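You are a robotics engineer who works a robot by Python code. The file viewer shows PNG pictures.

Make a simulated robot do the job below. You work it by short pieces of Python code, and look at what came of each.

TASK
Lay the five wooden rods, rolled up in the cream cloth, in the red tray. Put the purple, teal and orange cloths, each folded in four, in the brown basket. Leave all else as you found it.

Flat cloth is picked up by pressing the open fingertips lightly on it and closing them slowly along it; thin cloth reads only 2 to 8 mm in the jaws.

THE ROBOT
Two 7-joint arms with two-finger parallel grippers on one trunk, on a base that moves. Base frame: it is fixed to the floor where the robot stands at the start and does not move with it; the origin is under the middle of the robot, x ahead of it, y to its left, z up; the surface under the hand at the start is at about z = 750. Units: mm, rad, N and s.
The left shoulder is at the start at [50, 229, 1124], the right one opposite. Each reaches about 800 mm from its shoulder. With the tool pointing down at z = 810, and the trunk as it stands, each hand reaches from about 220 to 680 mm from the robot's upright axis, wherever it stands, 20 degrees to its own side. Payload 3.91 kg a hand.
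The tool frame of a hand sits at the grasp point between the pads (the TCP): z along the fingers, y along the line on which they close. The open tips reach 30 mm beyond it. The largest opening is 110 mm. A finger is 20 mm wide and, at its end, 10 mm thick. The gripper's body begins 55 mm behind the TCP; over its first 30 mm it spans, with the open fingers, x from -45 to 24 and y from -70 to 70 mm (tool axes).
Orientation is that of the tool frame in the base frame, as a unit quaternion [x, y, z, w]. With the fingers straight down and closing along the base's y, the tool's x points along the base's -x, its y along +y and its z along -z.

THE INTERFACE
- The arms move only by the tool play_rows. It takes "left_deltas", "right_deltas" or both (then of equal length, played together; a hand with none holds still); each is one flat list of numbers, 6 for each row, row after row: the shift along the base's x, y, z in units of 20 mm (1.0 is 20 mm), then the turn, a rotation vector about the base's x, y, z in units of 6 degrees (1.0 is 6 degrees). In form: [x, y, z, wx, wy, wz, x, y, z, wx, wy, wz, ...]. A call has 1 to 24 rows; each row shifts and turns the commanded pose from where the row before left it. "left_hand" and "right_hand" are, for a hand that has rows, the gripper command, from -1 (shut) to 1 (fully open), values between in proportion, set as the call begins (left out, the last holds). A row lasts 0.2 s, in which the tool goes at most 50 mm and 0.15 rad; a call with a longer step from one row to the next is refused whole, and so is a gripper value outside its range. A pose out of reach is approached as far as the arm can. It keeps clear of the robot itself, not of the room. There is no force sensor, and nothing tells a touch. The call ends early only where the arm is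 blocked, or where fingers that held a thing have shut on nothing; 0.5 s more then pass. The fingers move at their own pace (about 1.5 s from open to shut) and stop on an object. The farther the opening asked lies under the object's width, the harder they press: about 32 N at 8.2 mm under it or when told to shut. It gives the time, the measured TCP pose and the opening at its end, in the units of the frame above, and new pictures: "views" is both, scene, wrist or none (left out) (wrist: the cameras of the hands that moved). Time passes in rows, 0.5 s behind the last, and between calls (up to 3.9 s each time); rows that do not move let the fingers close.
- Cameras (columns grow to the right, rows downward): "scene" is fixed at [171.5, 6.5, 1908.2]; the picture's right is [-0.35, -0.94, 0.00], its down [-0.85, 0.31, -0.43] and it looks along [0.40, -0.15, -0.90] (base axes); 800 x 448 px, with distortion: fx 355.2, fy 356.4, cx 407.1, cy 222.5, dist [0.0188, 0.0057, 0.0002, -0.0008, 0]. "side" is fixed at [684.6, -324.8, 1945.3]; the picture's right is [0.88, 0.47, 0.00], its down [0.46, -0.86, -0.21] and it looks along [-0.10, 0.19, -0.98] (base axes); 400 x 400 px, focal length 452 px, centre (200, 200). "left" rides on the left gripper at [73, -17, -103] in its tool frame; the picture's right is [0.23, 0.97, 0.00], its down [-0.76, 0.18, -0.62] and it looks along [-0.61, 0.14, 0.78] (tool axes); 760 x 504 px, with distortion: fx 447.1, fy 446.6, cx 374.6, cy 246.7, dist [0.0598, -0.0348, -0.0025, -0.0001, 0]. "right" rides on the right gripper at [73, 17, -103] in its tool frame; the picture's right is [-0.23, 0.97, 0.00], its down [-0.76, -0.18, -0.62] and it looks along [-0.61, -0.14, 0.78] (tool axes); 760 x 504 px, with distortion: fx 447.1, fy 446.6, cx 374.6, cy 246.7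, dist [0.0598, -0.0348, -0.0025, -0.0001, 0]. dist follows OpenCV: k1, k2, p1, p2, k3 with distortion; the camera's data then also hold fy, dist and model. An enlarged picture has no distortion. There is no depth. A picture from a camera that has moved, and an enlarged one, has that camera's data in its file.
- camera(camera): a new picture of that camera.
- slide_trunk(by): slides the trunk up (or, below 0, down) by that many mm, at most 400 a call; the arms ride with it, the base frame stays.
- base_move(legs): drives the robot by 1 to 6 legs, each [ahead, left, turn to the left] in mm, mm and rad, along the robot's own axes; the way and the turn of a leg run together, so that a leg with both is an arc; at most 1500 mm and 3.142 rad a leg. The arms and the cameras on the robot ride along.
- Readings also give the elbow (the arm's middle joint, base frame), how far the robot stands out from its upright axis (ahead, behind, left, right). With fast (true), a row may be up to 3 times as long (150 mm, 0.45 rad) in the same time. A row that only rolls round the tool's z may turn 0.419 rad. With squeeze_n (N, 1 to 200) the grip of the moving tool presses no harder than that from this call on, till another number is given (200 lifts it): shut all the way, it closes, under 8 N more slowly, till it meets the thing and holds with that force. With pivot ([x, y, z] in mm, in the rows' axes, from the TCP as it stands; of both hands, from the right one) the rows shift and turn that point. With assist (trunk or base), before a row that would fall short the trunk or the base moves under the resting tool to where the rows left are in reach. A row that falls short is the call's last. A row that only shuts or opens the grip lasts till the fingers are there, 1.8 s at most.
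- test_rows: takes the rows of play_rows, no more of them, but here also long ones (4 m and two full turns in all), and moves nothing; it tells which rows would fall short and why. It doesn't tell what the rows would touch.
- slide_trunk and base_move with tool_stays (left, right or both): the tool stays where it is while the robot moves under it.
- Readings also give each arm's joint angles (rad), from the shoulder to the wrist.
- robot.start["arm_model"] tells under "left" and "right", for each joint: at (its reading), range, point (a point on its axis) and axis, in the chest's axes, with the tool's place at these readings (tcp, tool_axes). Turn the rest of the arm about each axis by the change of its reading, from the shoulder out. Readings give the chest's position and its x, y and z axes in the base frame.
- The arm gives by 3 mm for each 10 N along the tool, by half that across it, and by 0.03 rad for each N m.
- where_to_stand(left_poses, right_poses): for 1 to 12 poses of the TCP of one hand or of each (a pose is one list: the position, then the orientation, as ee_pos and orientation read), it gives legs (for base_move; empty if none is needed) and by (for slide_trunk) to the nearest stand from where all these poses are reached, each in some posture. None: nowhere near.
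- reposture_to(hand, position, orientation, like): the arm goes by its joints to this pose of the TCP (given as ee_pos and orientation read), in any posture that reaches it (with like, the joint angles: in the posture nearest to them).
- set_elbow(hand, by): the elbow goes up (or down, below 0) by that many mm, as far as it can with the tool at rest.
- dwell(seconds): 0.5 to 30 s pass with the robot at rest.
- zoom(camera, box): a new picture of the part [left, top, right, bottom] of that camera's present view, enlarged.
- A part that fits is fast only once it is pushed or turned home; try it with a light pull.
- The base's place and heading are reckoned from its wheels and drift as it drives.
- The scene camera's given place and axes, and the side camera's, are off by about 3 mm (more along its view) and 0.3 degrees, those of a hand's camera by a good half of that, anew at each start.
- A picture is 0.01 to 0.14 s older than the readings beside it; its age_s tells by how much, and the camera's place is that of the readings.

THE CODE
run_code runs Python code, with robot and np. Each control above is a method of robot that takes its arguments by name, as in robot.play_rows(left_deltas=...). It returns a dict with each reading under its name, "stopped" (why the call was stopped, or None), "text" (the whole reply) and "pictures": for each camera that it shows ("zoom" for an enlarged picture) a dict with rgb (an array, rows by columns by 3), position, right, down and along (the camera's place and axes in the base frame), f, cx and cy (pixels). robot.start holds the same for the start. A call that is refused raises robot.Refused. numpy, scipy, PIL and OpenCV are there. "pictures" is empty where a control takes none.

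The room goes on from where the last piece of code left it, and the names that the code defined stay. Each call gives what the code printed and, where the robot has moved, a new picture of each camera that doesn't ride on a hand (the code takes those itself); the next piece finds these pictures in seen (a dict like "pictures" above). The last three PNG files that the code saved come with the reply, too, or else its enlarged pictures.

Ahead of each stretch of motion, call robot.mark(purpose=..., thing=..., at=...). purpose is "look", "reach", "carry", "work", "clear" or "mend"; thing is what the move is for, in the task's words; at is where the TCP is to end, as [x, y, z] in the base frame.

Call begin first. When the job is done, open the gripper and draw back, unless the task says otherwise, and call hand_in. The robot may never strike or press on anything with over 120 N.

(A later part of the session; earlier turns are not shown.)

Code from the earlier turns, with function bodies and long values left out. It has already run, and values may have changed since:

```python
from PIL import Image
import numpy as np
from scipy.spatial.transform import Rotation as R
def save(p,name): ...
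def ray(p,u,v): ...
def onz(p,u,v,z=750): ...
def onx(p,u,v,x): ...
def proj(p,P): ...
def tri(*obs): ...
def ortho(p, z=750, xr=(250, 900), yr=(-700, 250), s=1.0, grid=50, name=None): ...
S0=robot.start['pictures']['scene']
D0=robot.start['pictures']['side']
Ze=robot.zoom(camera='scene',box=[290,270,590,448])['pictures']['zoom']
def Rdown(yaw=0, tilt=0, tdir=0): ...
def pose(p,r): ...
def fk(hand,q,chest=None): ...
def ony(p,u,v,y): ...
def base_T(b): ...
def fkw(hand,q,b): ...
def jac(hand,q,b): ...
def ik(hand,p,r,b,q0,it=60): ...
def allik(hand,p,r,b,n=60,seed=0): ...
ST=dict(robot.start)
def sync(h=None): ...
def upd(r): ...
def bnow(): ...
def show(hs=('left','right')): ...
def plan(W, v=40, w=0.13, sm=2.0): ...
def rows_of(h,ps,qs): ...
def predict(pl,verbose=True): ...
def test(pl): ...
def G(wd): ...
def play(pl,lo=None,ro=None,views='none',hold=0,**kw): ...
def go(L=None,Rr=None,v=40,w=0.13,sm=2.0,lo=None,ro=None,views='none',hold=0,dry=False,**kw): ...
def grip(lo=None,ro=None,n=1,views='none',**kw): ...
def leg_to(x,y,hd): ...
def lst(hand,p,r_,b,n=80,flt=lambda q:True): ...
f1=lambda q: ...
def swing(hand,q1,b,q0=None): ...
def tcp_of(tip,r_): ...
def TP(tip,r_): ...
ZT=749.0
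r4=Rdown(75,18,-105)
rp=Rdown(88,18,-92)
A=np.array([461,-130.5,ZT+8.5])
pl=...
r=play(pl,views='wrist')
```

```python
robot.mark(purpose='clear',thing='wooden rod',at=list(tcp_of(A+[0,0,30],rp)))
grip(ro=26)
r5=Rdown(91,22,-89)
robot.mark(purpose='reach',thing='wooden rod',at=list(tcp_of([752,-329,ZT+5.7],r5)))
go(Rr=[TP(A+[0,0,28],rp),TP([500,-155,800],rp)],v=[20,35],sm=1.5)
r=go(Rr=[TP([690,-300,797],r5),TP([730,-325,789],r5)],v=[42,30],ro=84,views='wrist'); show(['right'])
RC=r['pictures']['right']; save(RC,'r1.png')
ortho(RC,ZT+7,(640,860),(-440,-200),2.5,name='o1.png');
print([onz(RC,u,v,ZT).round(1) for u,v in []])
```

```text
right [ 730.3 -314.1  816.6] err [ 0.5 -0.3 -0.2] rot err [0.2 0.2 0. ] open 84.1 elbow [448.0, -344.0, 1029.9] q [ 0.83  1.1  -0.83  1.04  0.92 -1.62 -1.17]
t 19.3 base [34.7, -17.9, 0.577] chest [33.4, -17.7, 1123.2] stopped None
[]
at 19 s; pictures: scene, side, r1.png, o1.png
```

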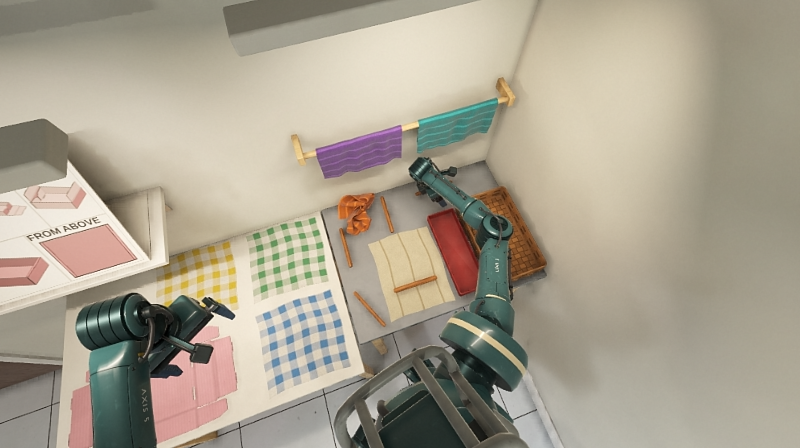

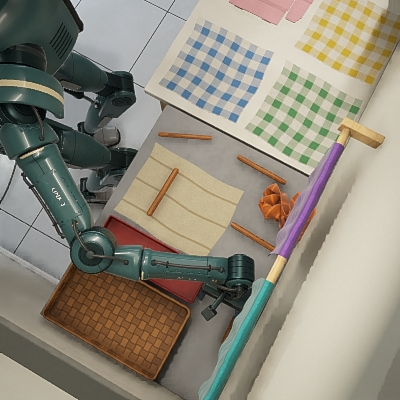

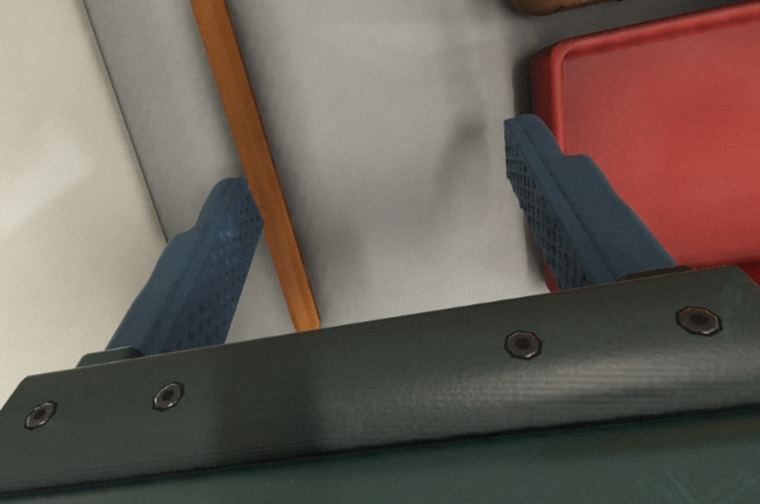

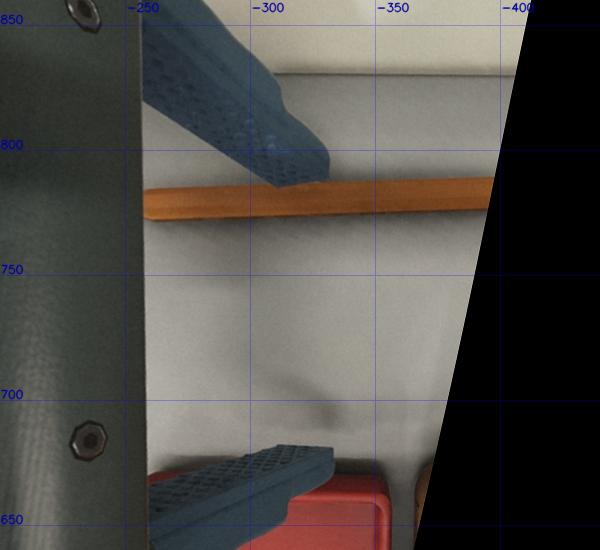

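```python
go(Rr=[TP([751,-330,777],r5),TP([751,-330,ZT+5.7],r5)],v=[18,12]); show(['right'])
r=grip(ro=0,views='wrist'); show(['right']); save(r['pictures']['right'],'r1.png')
```

```text
right [ 751.2 -318.1  782.4] err [ 0.4  0.7 -0.1] rot err [0.2 0.1 0. ] open 84.1 elbow [462.0, -310.1, 1016.2] q [ 0.88  0.98 -0.85  0.79  0.86 -1.51 -1.27]
t 20.8 base [34.7, -17.9, 0.577] chest [33.4, -17.7, 1123.2] stopped None
right [ 751.2 -318.   782.4] err [ 0.4  0.8 -0.1] rot err [0.2 0.1 0. ] open 11.2 elbow [462.0, -310.1, 1016.2] q [ 0.88  0.98 -0.85  0.79  0.86 -1.51 -1.27]
t 22.2 base [34.7, -17.9, 0.577] chest [33.4, -17.7, 1123.2] stopped None
at 22 s; pictures: scene, side, r1.png
```

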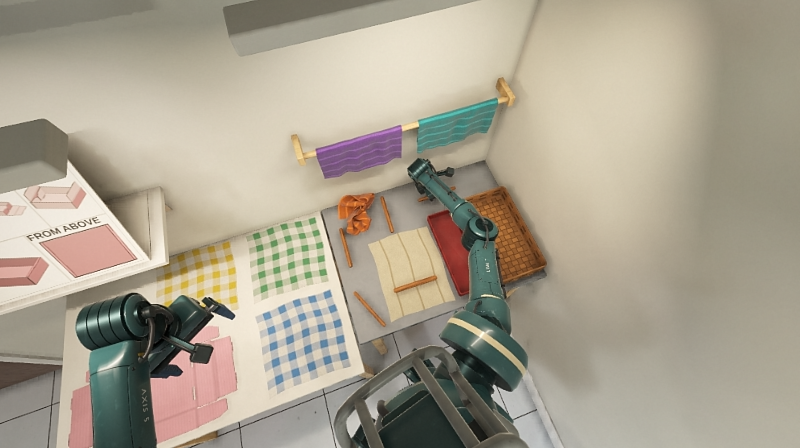

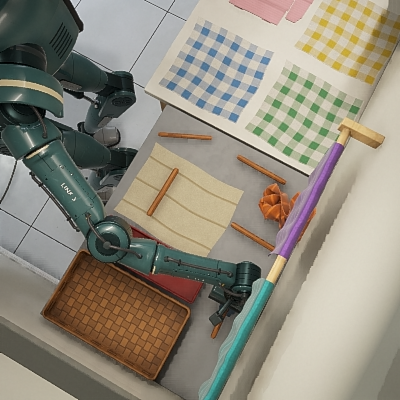

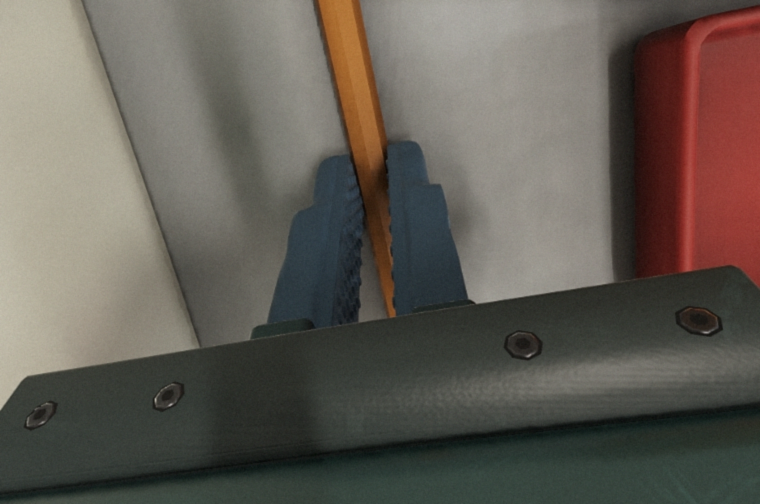

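```python
rp=Rdown(88,22,-92)
B=np.array([490.5,-131.5,ZT+8.7])
robot.mark(purpose='carry',thing='wooden rod onto the cream cloth',at=list(tcp_of(B,rp)))
r=go(Rr=[TP([738,-305,787],r5),TP([680,-235,803],r5),TP([498,-136,795],rp),TP(B+[0,0,22],rp),TP(B,rp)],v=[25,40,42,25,12],views='wrist'); show(['right']); save(r['pictures']['right'],'r1.png')
ortho(r['pictures']['right'],ZT+9,(400,600),(-280,0),2.5,name='o1.png');
```

```text
right [ 491.3 -120.2  785.5] err [ 0.4  0.1 -0. ] rot err [ 0.1 -0.2  0.1] open 11.2 elbow [436.1, -342.0, 998.8] q [ 0.68  1.06 -1.06  2.01  1.04 -1.86 -0.1 ]
t 25.3 base [34.7, -17.9, 0.577] chest [33.3, -17.7, 1122.5] stopped None
at 25 s; pictures: scene, side, r1.png, o1.png
```

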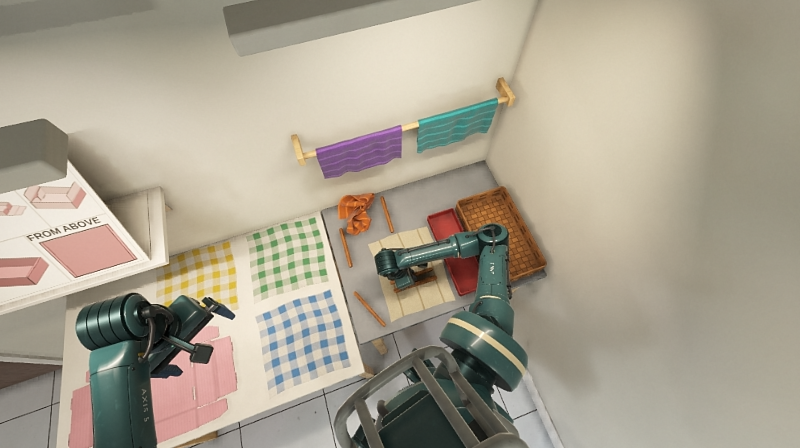

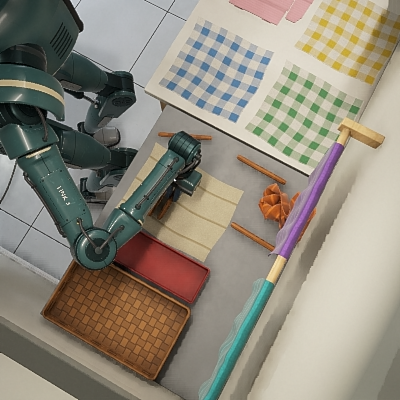

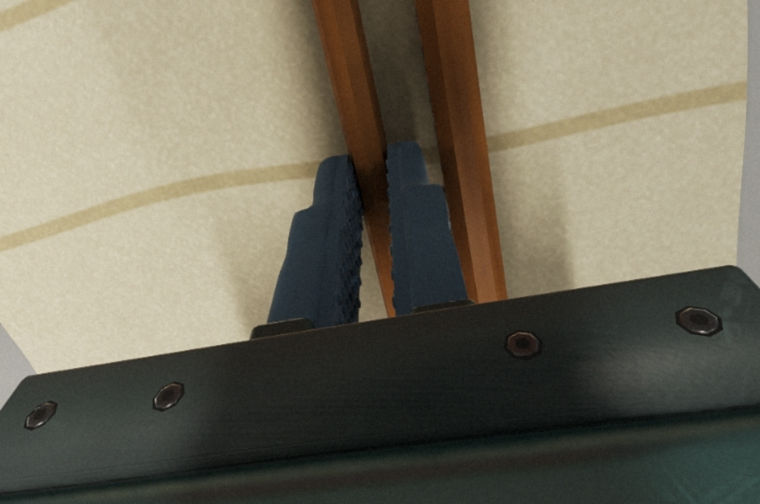

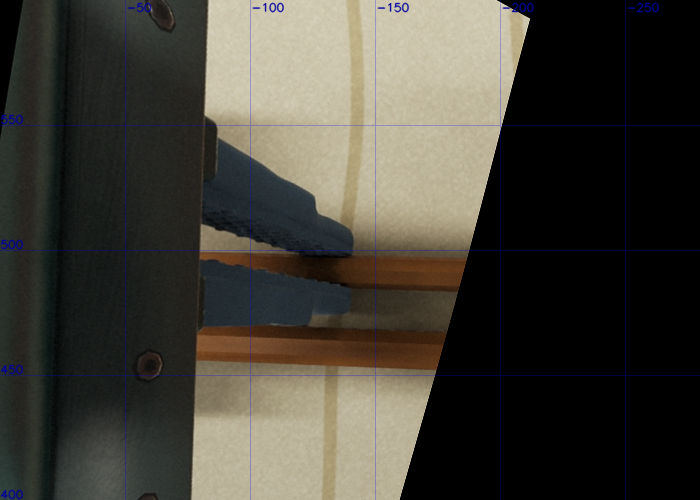

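```python
robot.mark(purpose='clear',thing='wooden rod',at=list(tcp_of(B+[0,0,30],rp)))
grip(ro=18)
r3=Rdown(-3,18,-3)
robot.mark(purpose='reach',thing='wooden rod',at=list(tcp_of([739,-128,ZT+5],r3)))
go(Rr=[TP(B+[0,0,26],rp),TP([510,-131,795],Rdown(80,20,-85))],v=[18,30],sm=1.5)
pl=go(Rr=[TP([725,-127,790],r3)],v=40,w=.14,dry=True)
r=play(pl,ro=34,views='wrist'); show(['right'])
RD=r['pictures']['right']; save(RD,'r1.png')
ortho(RD,ZT+7,(600,860),(-250,0),2.5,name='o1.png');
```

```text
pred right rows 14 q [ 0.7   1.02 -0.71  1.48  0.91 -1.4   0.9 ] elbow [ 442. -333. 1000.] min y -357.0 max err 0.0
test: every row is in reach
right [ 715.9 -126.4  818.7] err [0.2 0.1 0.2] rot err [-0.  -0.1 -0.4] open 34.2 elbow [441.0, -332.1, 996.9] q [ 0.68  1.01 -0.69  1.48  0.9  -1.41  0.9 ]
t 30.5 base [34.7, -17.9, 0.577] chest [33.3, -17.7, 1122.4] stopped None
at 31 s; pictures: scene, side, r1.png, o1.png
```

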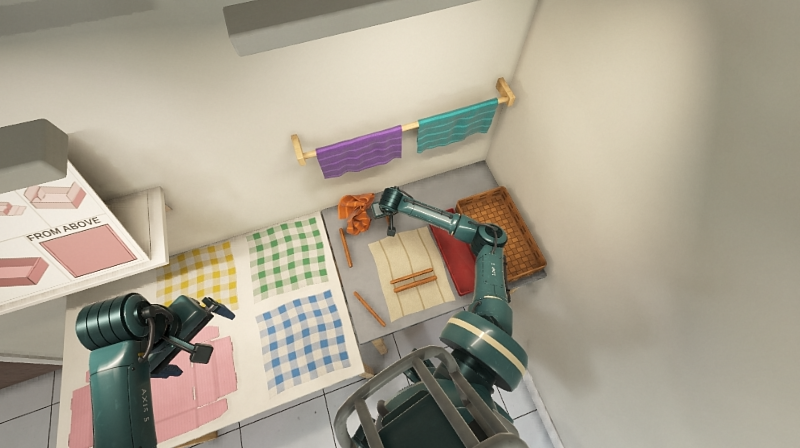

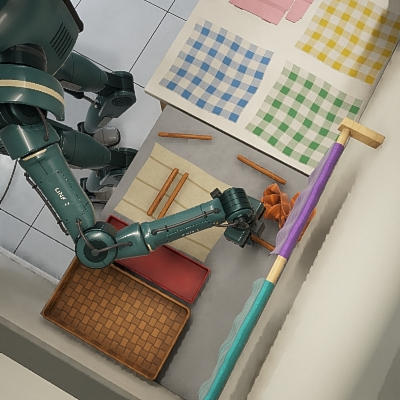

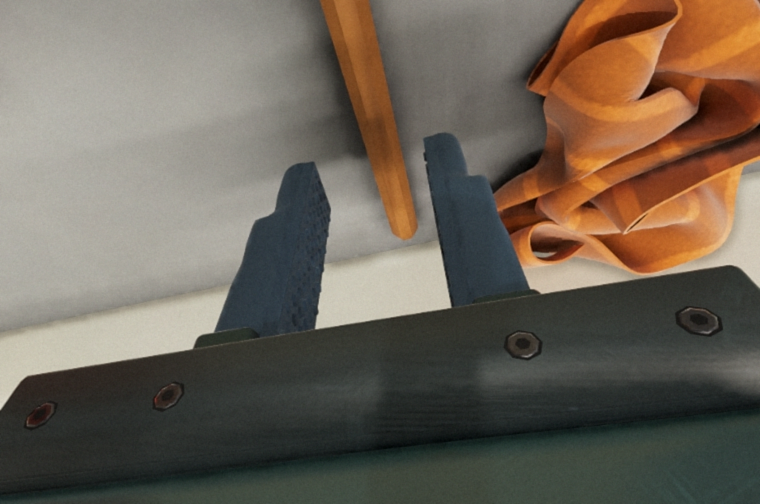

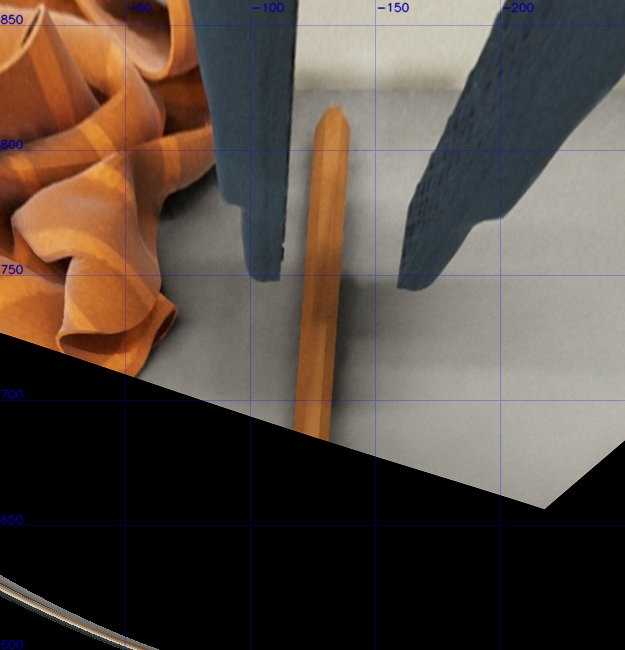

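```python
r3=Rdown(-3.5,18,-3.5)
go(Rr=[TP([736,-128,775],r3),TP([738,-128,ZT+6.5],r3)],v=[15,12])
r=grip(ro=0); show(['right'])
assert 9<ST['right_opening']<18
rp=Rdown(88,18,88)
C=np.array([476.3,-130,ZT+22])
robot.mark(purpose='carry',thing='wooden rod onto the cream cloth',at=list(tcp_of(C,rp)))
pl=go(Rr=[TP([722,-128,783],r3),TP([660,-130,800],Rdown(10,18,10)),TP([484,-130,797],rp),TP(C+[0,0,12],rp),TP(C,rp)],v=[25,40,42,20,10],w=.14,dry=True)
r=play(pl,views='wrist'); show(['right']); save(r['pictures']['right'],'r1.png')
ortho(r['pictures']['right'],ZT+9,(400,600),(-280,0),2.5,name='o1.png');
```

```text
right [ 729.6 -127.3  784.4] err [0.9 0.1 0.4] rot err [-0.2 -0.1 -0.1] open 13.3 elbow [443.9, -319.2, 987.1] q [ 0.69  0.96 -0.73  1.35  0.87 -1.32  0.87]
t 32.8 base [34.7, -17.9, 0.577] chest [33.3, -17.7, 1122.8] stopped None
pred right rows 17 q [ 0.23  1.64 -0.83  2.21  1.37 -0.76 -0.35] elbow [ 377. -438. 1134.] min y -439.0 max err 0.0
test: every row is in reach
right [ 476.6 -139.3  799.7] err [ 0.6 -0.   0.2] rot err [ 0.2 -0.   0.2] open 13.3 elbow [376.9, -438.1, 1133.9] q [ 0.22  1.65 -0.82  2.21  1.38 -0.75 -0.36]
t 36.5 base [34.7, -17.9, 0.577] chest [33.3, -17.7, 1122.8] stopped None
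at 37 s; pictures: scene, side, r1.png, o1.png
```

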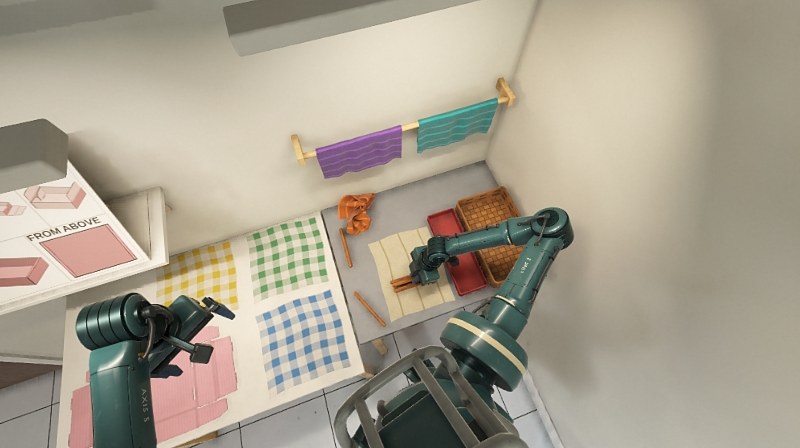

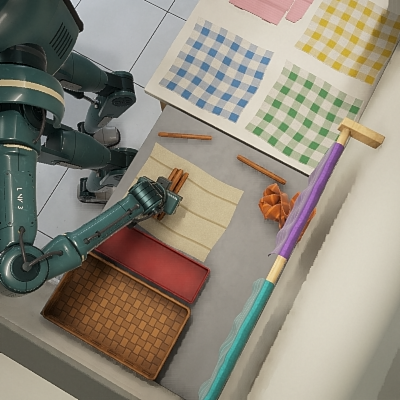

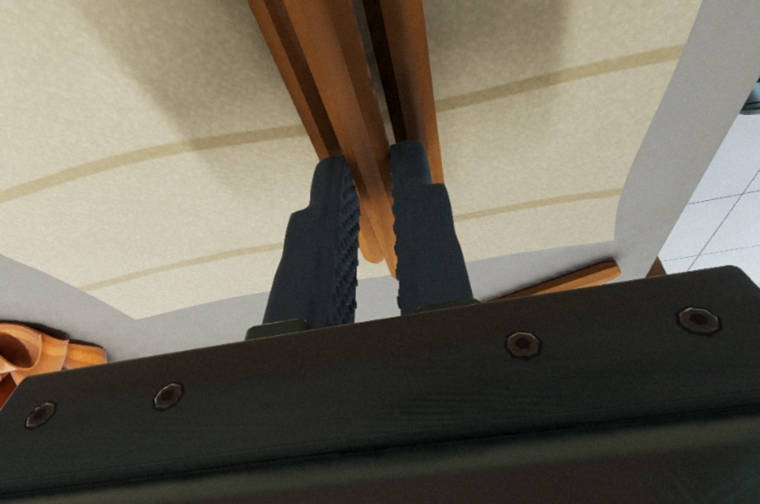

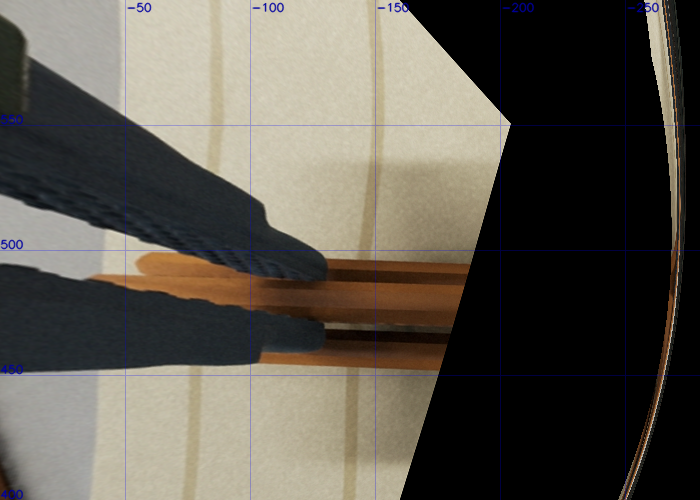

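```python
robot.mark(purpose='clear',thing='wooden rod',at=list(tcp_of(C+[0,0,20],rp)))
r=grip(ro=21,views='wrist'); save(r['pictures']['right'],'r0.png')
r2=Rdown(-3,12,-3)
robot.mark(purpose='reach',thing='wooden rod',at=list(tcp_of([668,49,ZT+5],r2)))
pl=go(Rr=[TP(C+[4,3,24],rp),TP([655,48,795],r2)],v=[20,40],w=.14,dry=True)
r=play(pl,ro=34,views='wrist'); show(['right'])
RE=r['pictures']['right']; save(RE,'r1.png')
ortho(RE,ZT+7,(560,860),(-100,150),2.5,name='o1.png');
```

```text
pred right rows 15 q [ 0.85  0.59 -0.76  1.44  0.74 -1.7   1.12] elbow [ 462. -206.  958.] min y -438.0 max err 0.0
test: every row is in reach
right [648.8  47.3 824.7] err [ 0.  -1.   0.4] rot err [-0.2 -0.3 -0. ] open 34.4 elbow [463.1, -208.0, 960.9] q [ 0.85  0.6  -0.78  1.44  0.74 -1.69  1.13]
t 40.5 base [34.7, -17.9, 0.577] chest [33.3, -17.6, 1123.6] stopped None
at 41 s; pictures: scene, side, r0.png, r1.png, o1.png
```

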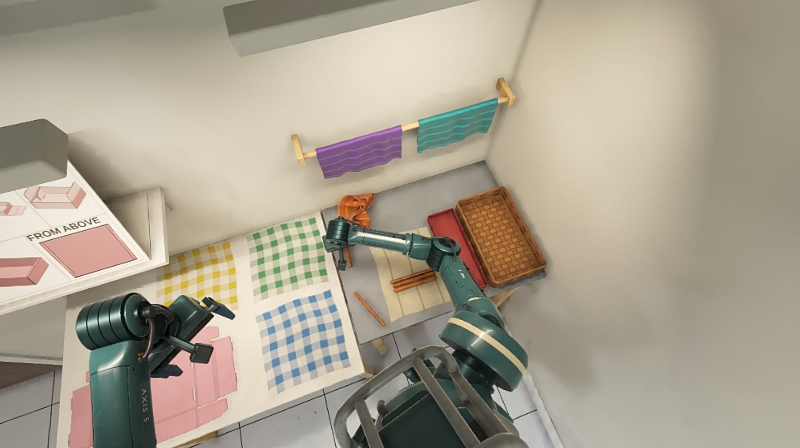

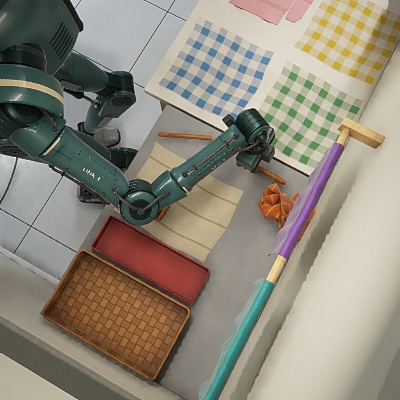

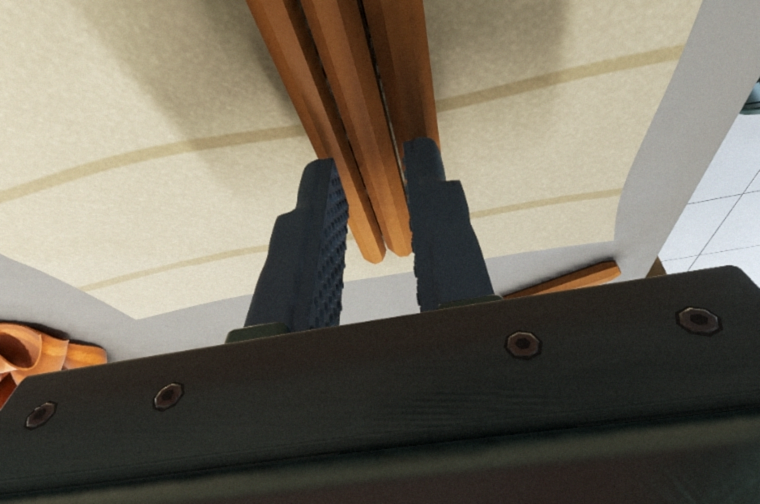

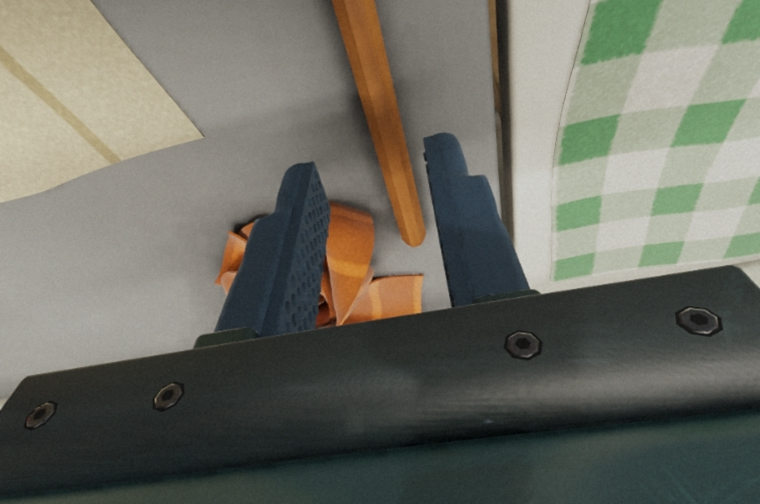

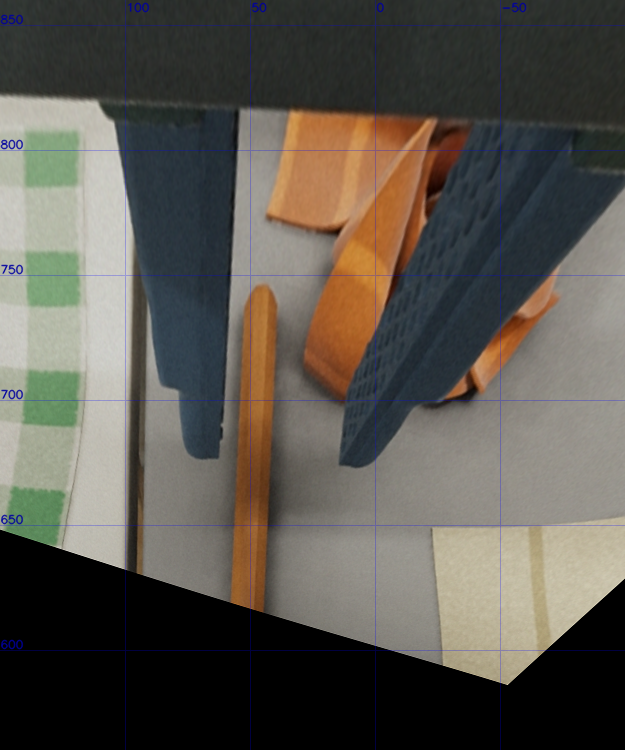

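```python
r2=Rdown(-2.6,12,-2.6)
go(Rr=[TP([665,48.8,777],r2),TP([667.5,48.8,ZT+5.3],r2)],v=[16,12])
r=grip(ro=0); show(['right'])
assert 9<ST['right_opening']<18
rp=Rdown(88,12,88)
D=np.array([469,-129,ZT+21])
robot.mark(purpose='carry',thing='wooden rod onto the cream cloth',at=list(tcp_of(D,rp)))
pl=go(Rr=[TP([655,45,783],r2),TP([600,0,803],Rdown(12,12,12)),TP([474,-126,798],rp),TP(D+[0,0,13],rp),TP(D,rp)],v=[25,40,42,20,10],w=.14,dry=True)
r=play(pl,views='wrist'); show(['right']); save(r['pictures']['right'],'r1.png')
```

```text
right [661.2  48.1 783.9] err [-0.1 -1.   0.3] rot err [-0.2 -0.3 -0.2] open 12.3 elbow [456.9, -201.1, 951.0] q [ 0.82  0.56 -0.79  1.32  0.71 -1.58  1.08]
t 42.8 base [34.7, -17.9, 0.577] chest [33.3, -17.6, 1123.6] stopped None
pred right rows 17 q [ 0.21  1.56 -0.75  2.24  1.26 -0.96 -0.24] elbow [ 382. -434. 1111.] min y -435.0 max err 0.0
test: every row is in reach
right [ 469.5 -136.7  798.9] err [ 0.7 -1.5 -0.4] rot err [ 0.3  0.1 -0.1] open 12.3 elbow [382.0, -433.9, 1114.0] q [ 0.23  1.57 -0.78  2.24  1.27 -0.94 -0.25]
t 46.6 base [34.7, -17.9, 0.577] chest [33.3, -17.6, 1124.0] stopped None
at 47 s; pictures: scene, side, r1.png
```

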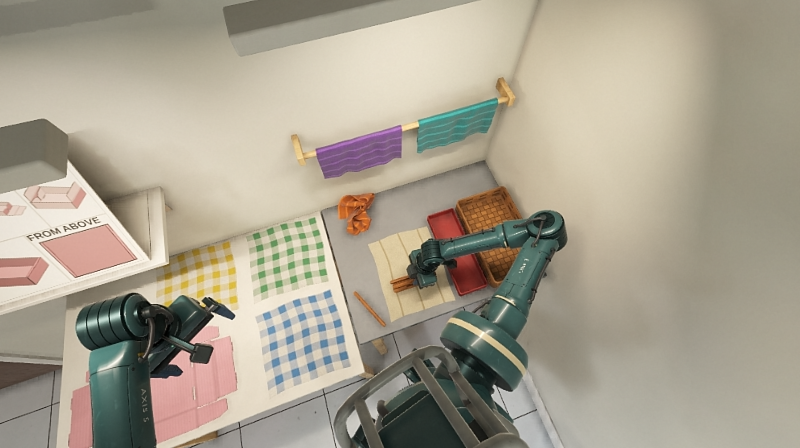

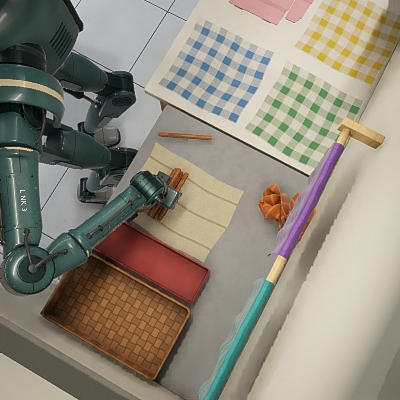

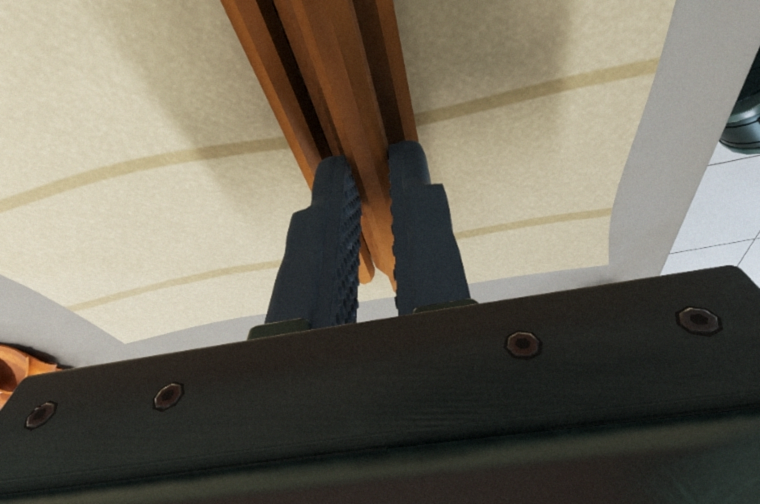

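```python
robot.mark(purpose='clear',thing='wooden rod',at=list(tcp_of(D+[0,0,20],rp)))
r=grip(ro=20,views='wrist'); save(r['pictures']['right'],'r0.png')
r1=Rdown(23,5,23)
robot.mark(purpose='reach',thing='wooden rod',at=list(tcp_of([438,38,ZT+4],r1)))
pl=go(Rr=[TP(D+[0,3,27],rp),TP([436,36,792],r1)],v=[20,40],w=.14,dry=True)
r=play(pl,ro=32,views='wrist'); show(['right'])
RF=r['pictures']['right']; save(RF,'r1.png')
ortho(RF,ZT+6,(330,600),(-100,150),2.5,name='o1.png');
```

```text
pred right rows 12 q [ 0.57  0.68 -0.82  2.15  0.84 -1.89  1.21] elbow [ 421. -258.  920.] min y -435.0 max err 0.0
test: every row is in reach
right [434.3  33.8 821.9] err [ 0.7 -1.2  0. ] rot err [-0.1  0.1  0.1] open 32.2 elbow [436.3, -264.1, 940.0] q [ 0.65  0.74 -0.92  2.15  0.91 -1.82  1.26]
t 50.1 base [34.7, -17.9, 0.577] chest [33.3, -17.6, 1123.6] stopped None
at 50 s; pictures: scene, side, r0.png, r1.png, o1.png
```

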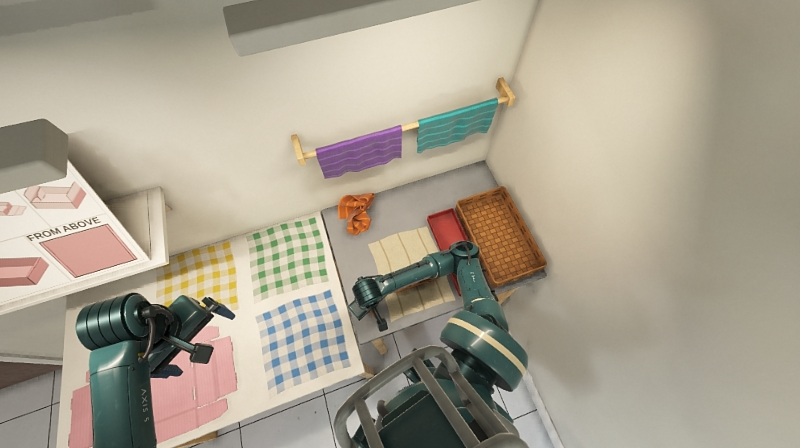

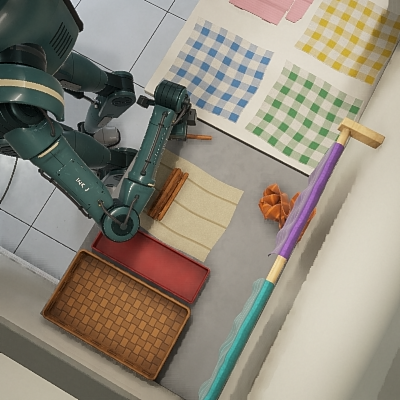

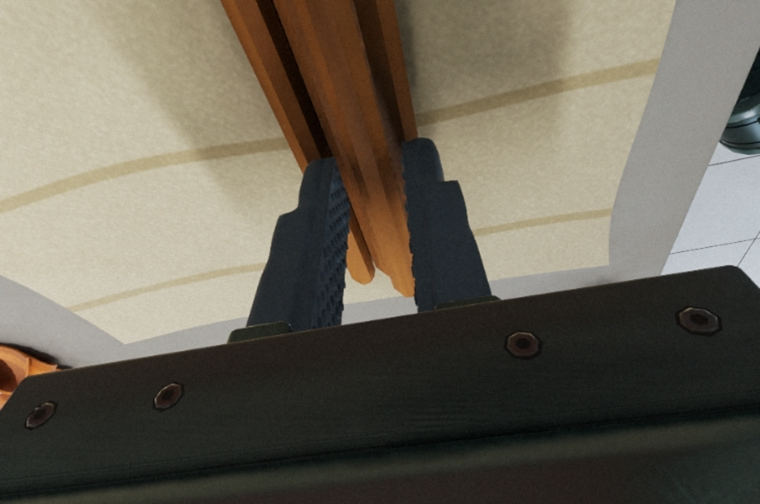

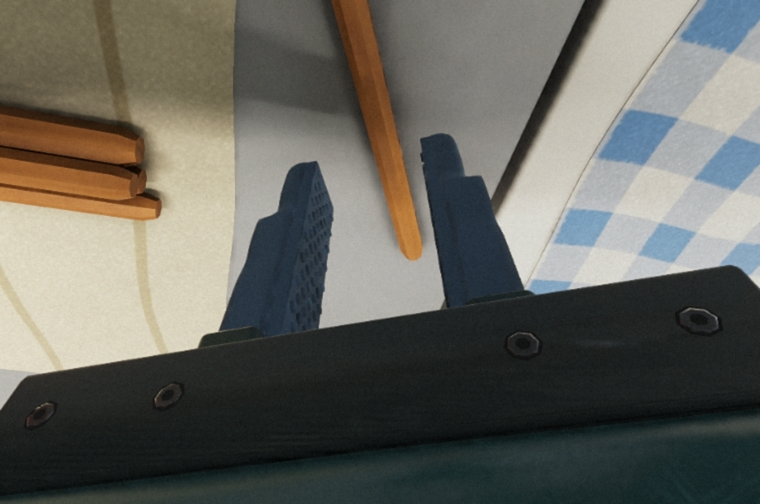

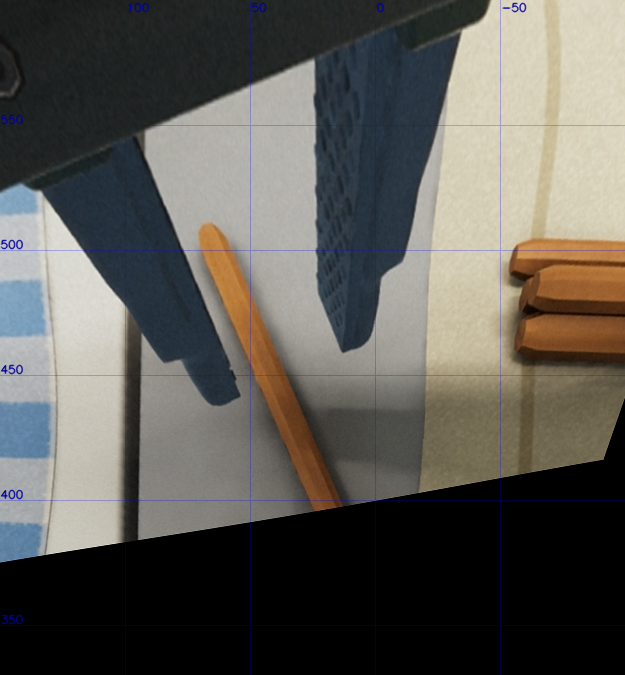

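```python
r1=Rdown(23.5,5,23.5)
go(Rr=[TP([438,38,772],r1),TP([438.5,38,ZT+4],r1)],v=[16,12])
r=grip(ro=0); show(['right'])
assert 8<ST['right_opening']<18
rp=Rdown(88,16,180)*R.from_euler('y',0,degrees=True)
rp=R.from_rotvec(np.radians(15)*np.array([np.cos(np.radians(88)),np.sin(np.radians(88)),0]))*Rdown(88,5,88)
print(rp.apply([0,0,1]))
E=np.array([483,-129,ZT+27.5])
robot.mark(purpose='carry',thing='wooden rod onto the cream cloth',at=list(tcp_of(E,rp)))
pl=go(Rr=[TP([440,32,795],r1),TP([484,-124,803],rp),TP(E+[0,0,12],rp),TP(E,rp)],v=[25,40,20,10],w=.14,dry=True)
r=play(pl,views='wrist'); show(['right']); save(r['pictures']['right'],'r1.png')
```

```text
right [437.   35.8 782.8] err [ 0.9 -1.2 -0.1] rot err [-0.   0.2  0.3] open 10.7 elbow [426.9, -268.2, 930.0] q [ 0.6   0.73 -0.97  2.08  0.83 -1.72  1.21]
t 52.1 base [34.7, -17.9, 0.577] chest [33.3, -17.6, 1123.5] stopped None
[-0.25  0.1  -0.96]
pred right rows 14 q [ 0.45  1.35 -0.78  1.98  1.53 -1.39 -0.43] elbow [ 402. -409. 1056.] min y -410.0 max err 0.0
test: every row is in reach
right [ 491.6 -133.6  805.2] err [ 1.  -1.7 -0.2] rot err [-0.  -0.1 -0. ] open 10.7 elbow [401.0, -409.9, 1056.0] q [ 0.43  1.35 -0.76  1.98  1.53 -1.39 -0.44]
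t 55.3 base [34.7, -17.9, 0.577] chest [33.3, -17.6, 1123.5] stopped None
at 55 s; pictures: scene, side, r1.png
```

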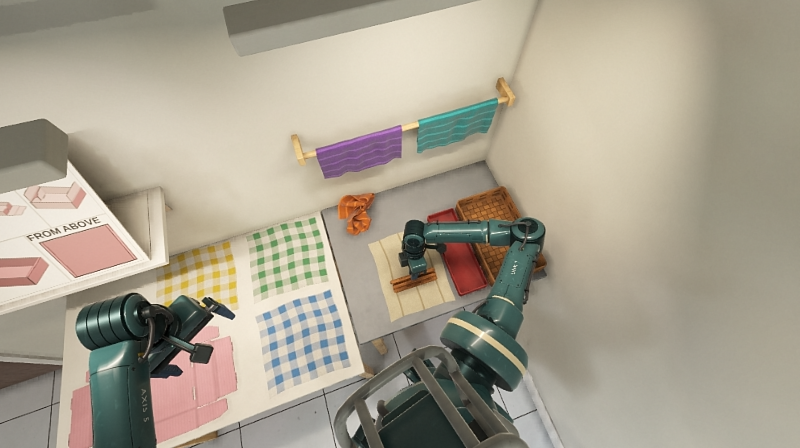

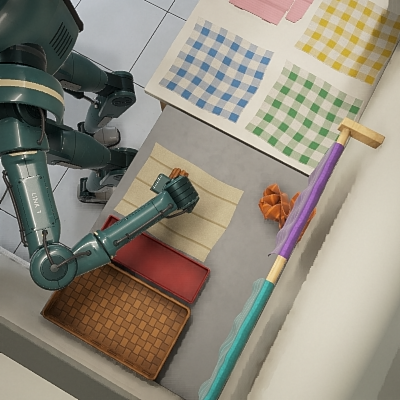

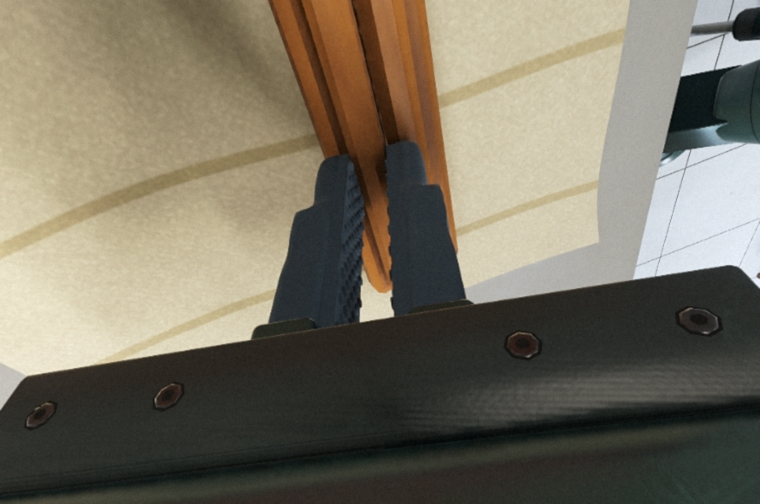

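```python
robot.mark(purpose='clear',thing='wooden rod',at=list(tcp_of([400,-200,805],Rdown(88))))
r=grip(ro=19,views='wrist'); save(r['pictures']['right'],'r0.png')
pl=go(Rr=[TP(E+[3,-3,26],rp),TP([415,-195,808],Rdown(88))],v=[20,35],dry=True)
r=play(pl,ro=36,views='wrist'); show(['right']); print(ST['stands out'])
RG=r['pictures']['right']; save(RG,'r1.png')
print('knee',[onz(Ze,u,v,520).round(0) for u,v in [(195,332),(252,306),(380,254),(438,237)]])
print('white leg',[onz(Ze,u,v,0).round(0) for u,v in [(218,274),(234,266),(228,250)]], 'grey',[onz(Ze,u,v,0).round(0) for u,v in [(250,214),(268,210),(264,192)]])
```

```text
pred right rows 7 q [ 0.29  1.84 -0.88  2.48  1.25 -1.02 -0.12] elbow [ 358. -442. 1190.] min y -442.0 max err 0.0
test: every row is in reach
right [ 415.9 -196.7  838.3] err [ 0.9 -1.7  0.3] rot err [0.2 0.1 0.3] open 35.5 elbow [356.0, -441.9, 1193.2] q [ 0.3   1.84 -0.9   2.48  1.26 -1.   -0.14]
t 58.3 base [34.7, -17.9, 0.577] chest [33.4, -17.6, 1123.5] stopped None
[530.0, 300.0, 340.0, 600.0]
knee [array([200., 174., 520.]), array([204.,  90., 520.]), array([ 205., -102.,  520.]), array([ 197., -188.,  520.])]
white leg [array([292., 165.,   0.]), array([295., 132.,   0.]), array([326., 134.,   0.])] grey [array([374.,  73.,   0.]), array([369.,  37.,   0.]), array([404.,  33.,   0.])]
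at 58 s; pictures: scene, side, r0.png, r1.png
```

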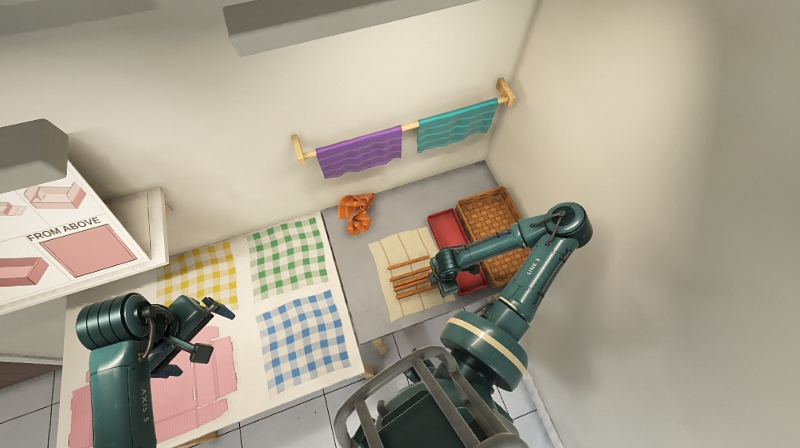

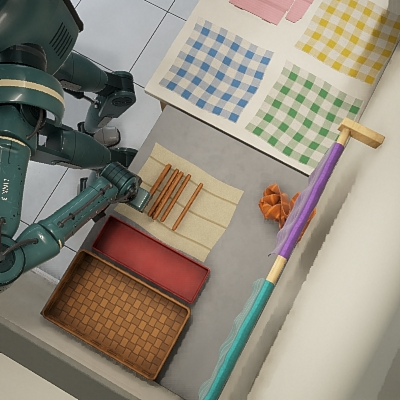

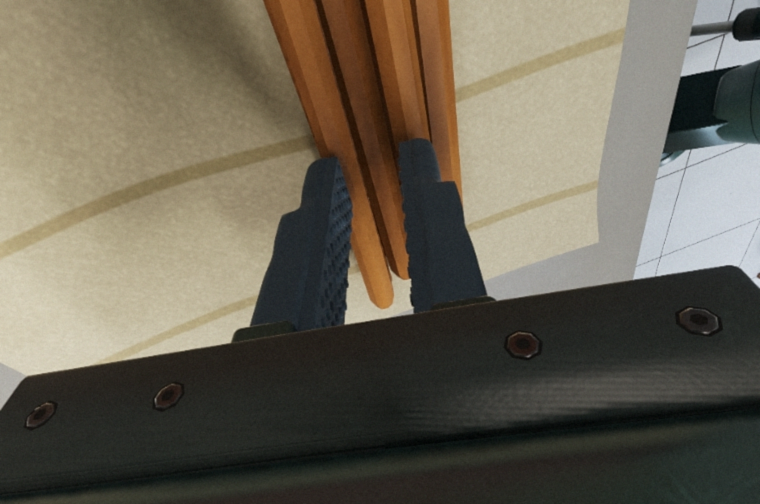

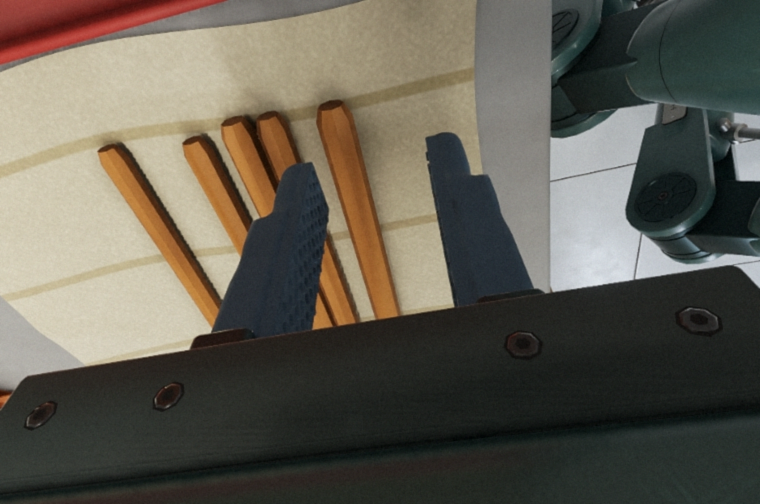

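```python
def zs(cam,box):
    return robot.zoom(camera=cam,box=[int(b) for b in box])['pictures']['zoom']
def zat(cam,P,half):
    base=S0 if cam=='scene' else D0
    u,v=proj(base,P); asp=448/800 if cam=='scene' else 1
    H,W=base['rgb'].shape[:2]
    return zs(cam,[max(0,u-half),max(0,v-half*asp),min(W,u+half),min(H,v+half*asp)])
Zs=zat('scene',[510,-130,750],90); Zt=zat('side',[510,-130,750],75)
a=ortho(RG,ZT+8,(330,690),(-280,20),1.6); b_=ortho(Zs,ZT+8,(330,690),(-280,20),1.6); c_=ortho(Zt,ZT+8,(330,690),(-280,20),1.6)
Image.fromarray(np.hstack([a,b_,c_])).save('o1.png')
save(Zs,'z1.png')
```

```text
at 58 s; pictures: o1.png, z1.png
```

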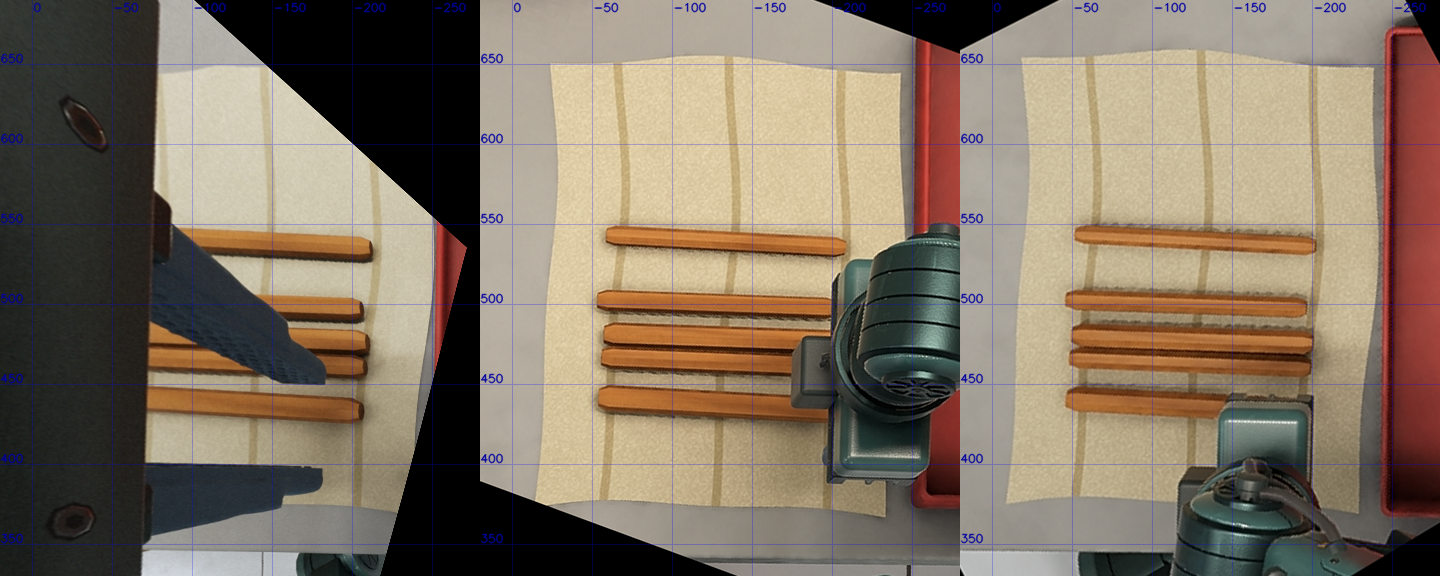

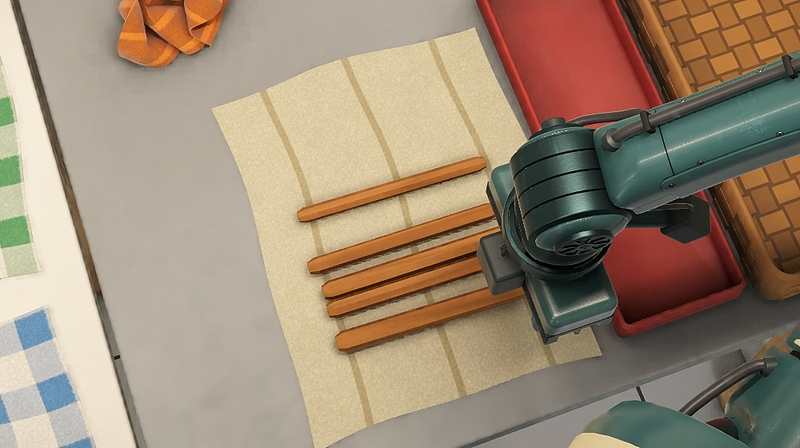

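```python
rp=Rdown(88)
robot.mark(purpose='mend',thing='wooden rods on the cream cloth',at=list(tcp_of([537,-131,ZT+6],rp)))
pl=go(Rr=[TP([572,-134,792],rp),TP([578,-133,ZT+6.5],rp)],v=[38,14],dry=True)
r=play(pl,views='wrist'); show(['right']); save(r['pictures']['right'],'r0.png')
r=go(Rr=[TP([539,-131.5,ZT+6.5],rp)],v=6,views='wrist'); show(['right']); save(r['pictures']['right'],'r1.png')
```

```text
pred right rows 10 q [ 0.47  1.18 -0.71  1.8   1.19 -1.46 -0.49] elbow [ 413. -381. 1015.] min y -442.0 max err 0.0
test: every row is in reach
right [ 579.3 -134.3  785.4] err [ 1.3 -1.3 -0.1] rot err [ 0.1 -0.1  0.2] open 35.5 elbow [415.0, -382.0, 1022.0] q [ 0.51  1.2  -0.76  1.8   1.21 -1.44 -0.49]
t 60.6 base [34.7, -17.9, 0.577] chest [33.3, -17.6, 1123.3] stopped None
right [ 539.9 -132.6  785.9] err [ 0.9 -1.1  0.4] rot err [ 0.1 -0.1  0.2] open 35.5 elbow [406.9, -396.0, 1033.1] q [ 0.44  1.26 -0.77  1.96  1.19 -1.4  -0.37]
t 62.6 base [34.7, -17.9, 0.577] chest [33.3, -17.6, 1123.3] stopped None
at 63 s; pictures: scene, side, r0.png, r1.png
```

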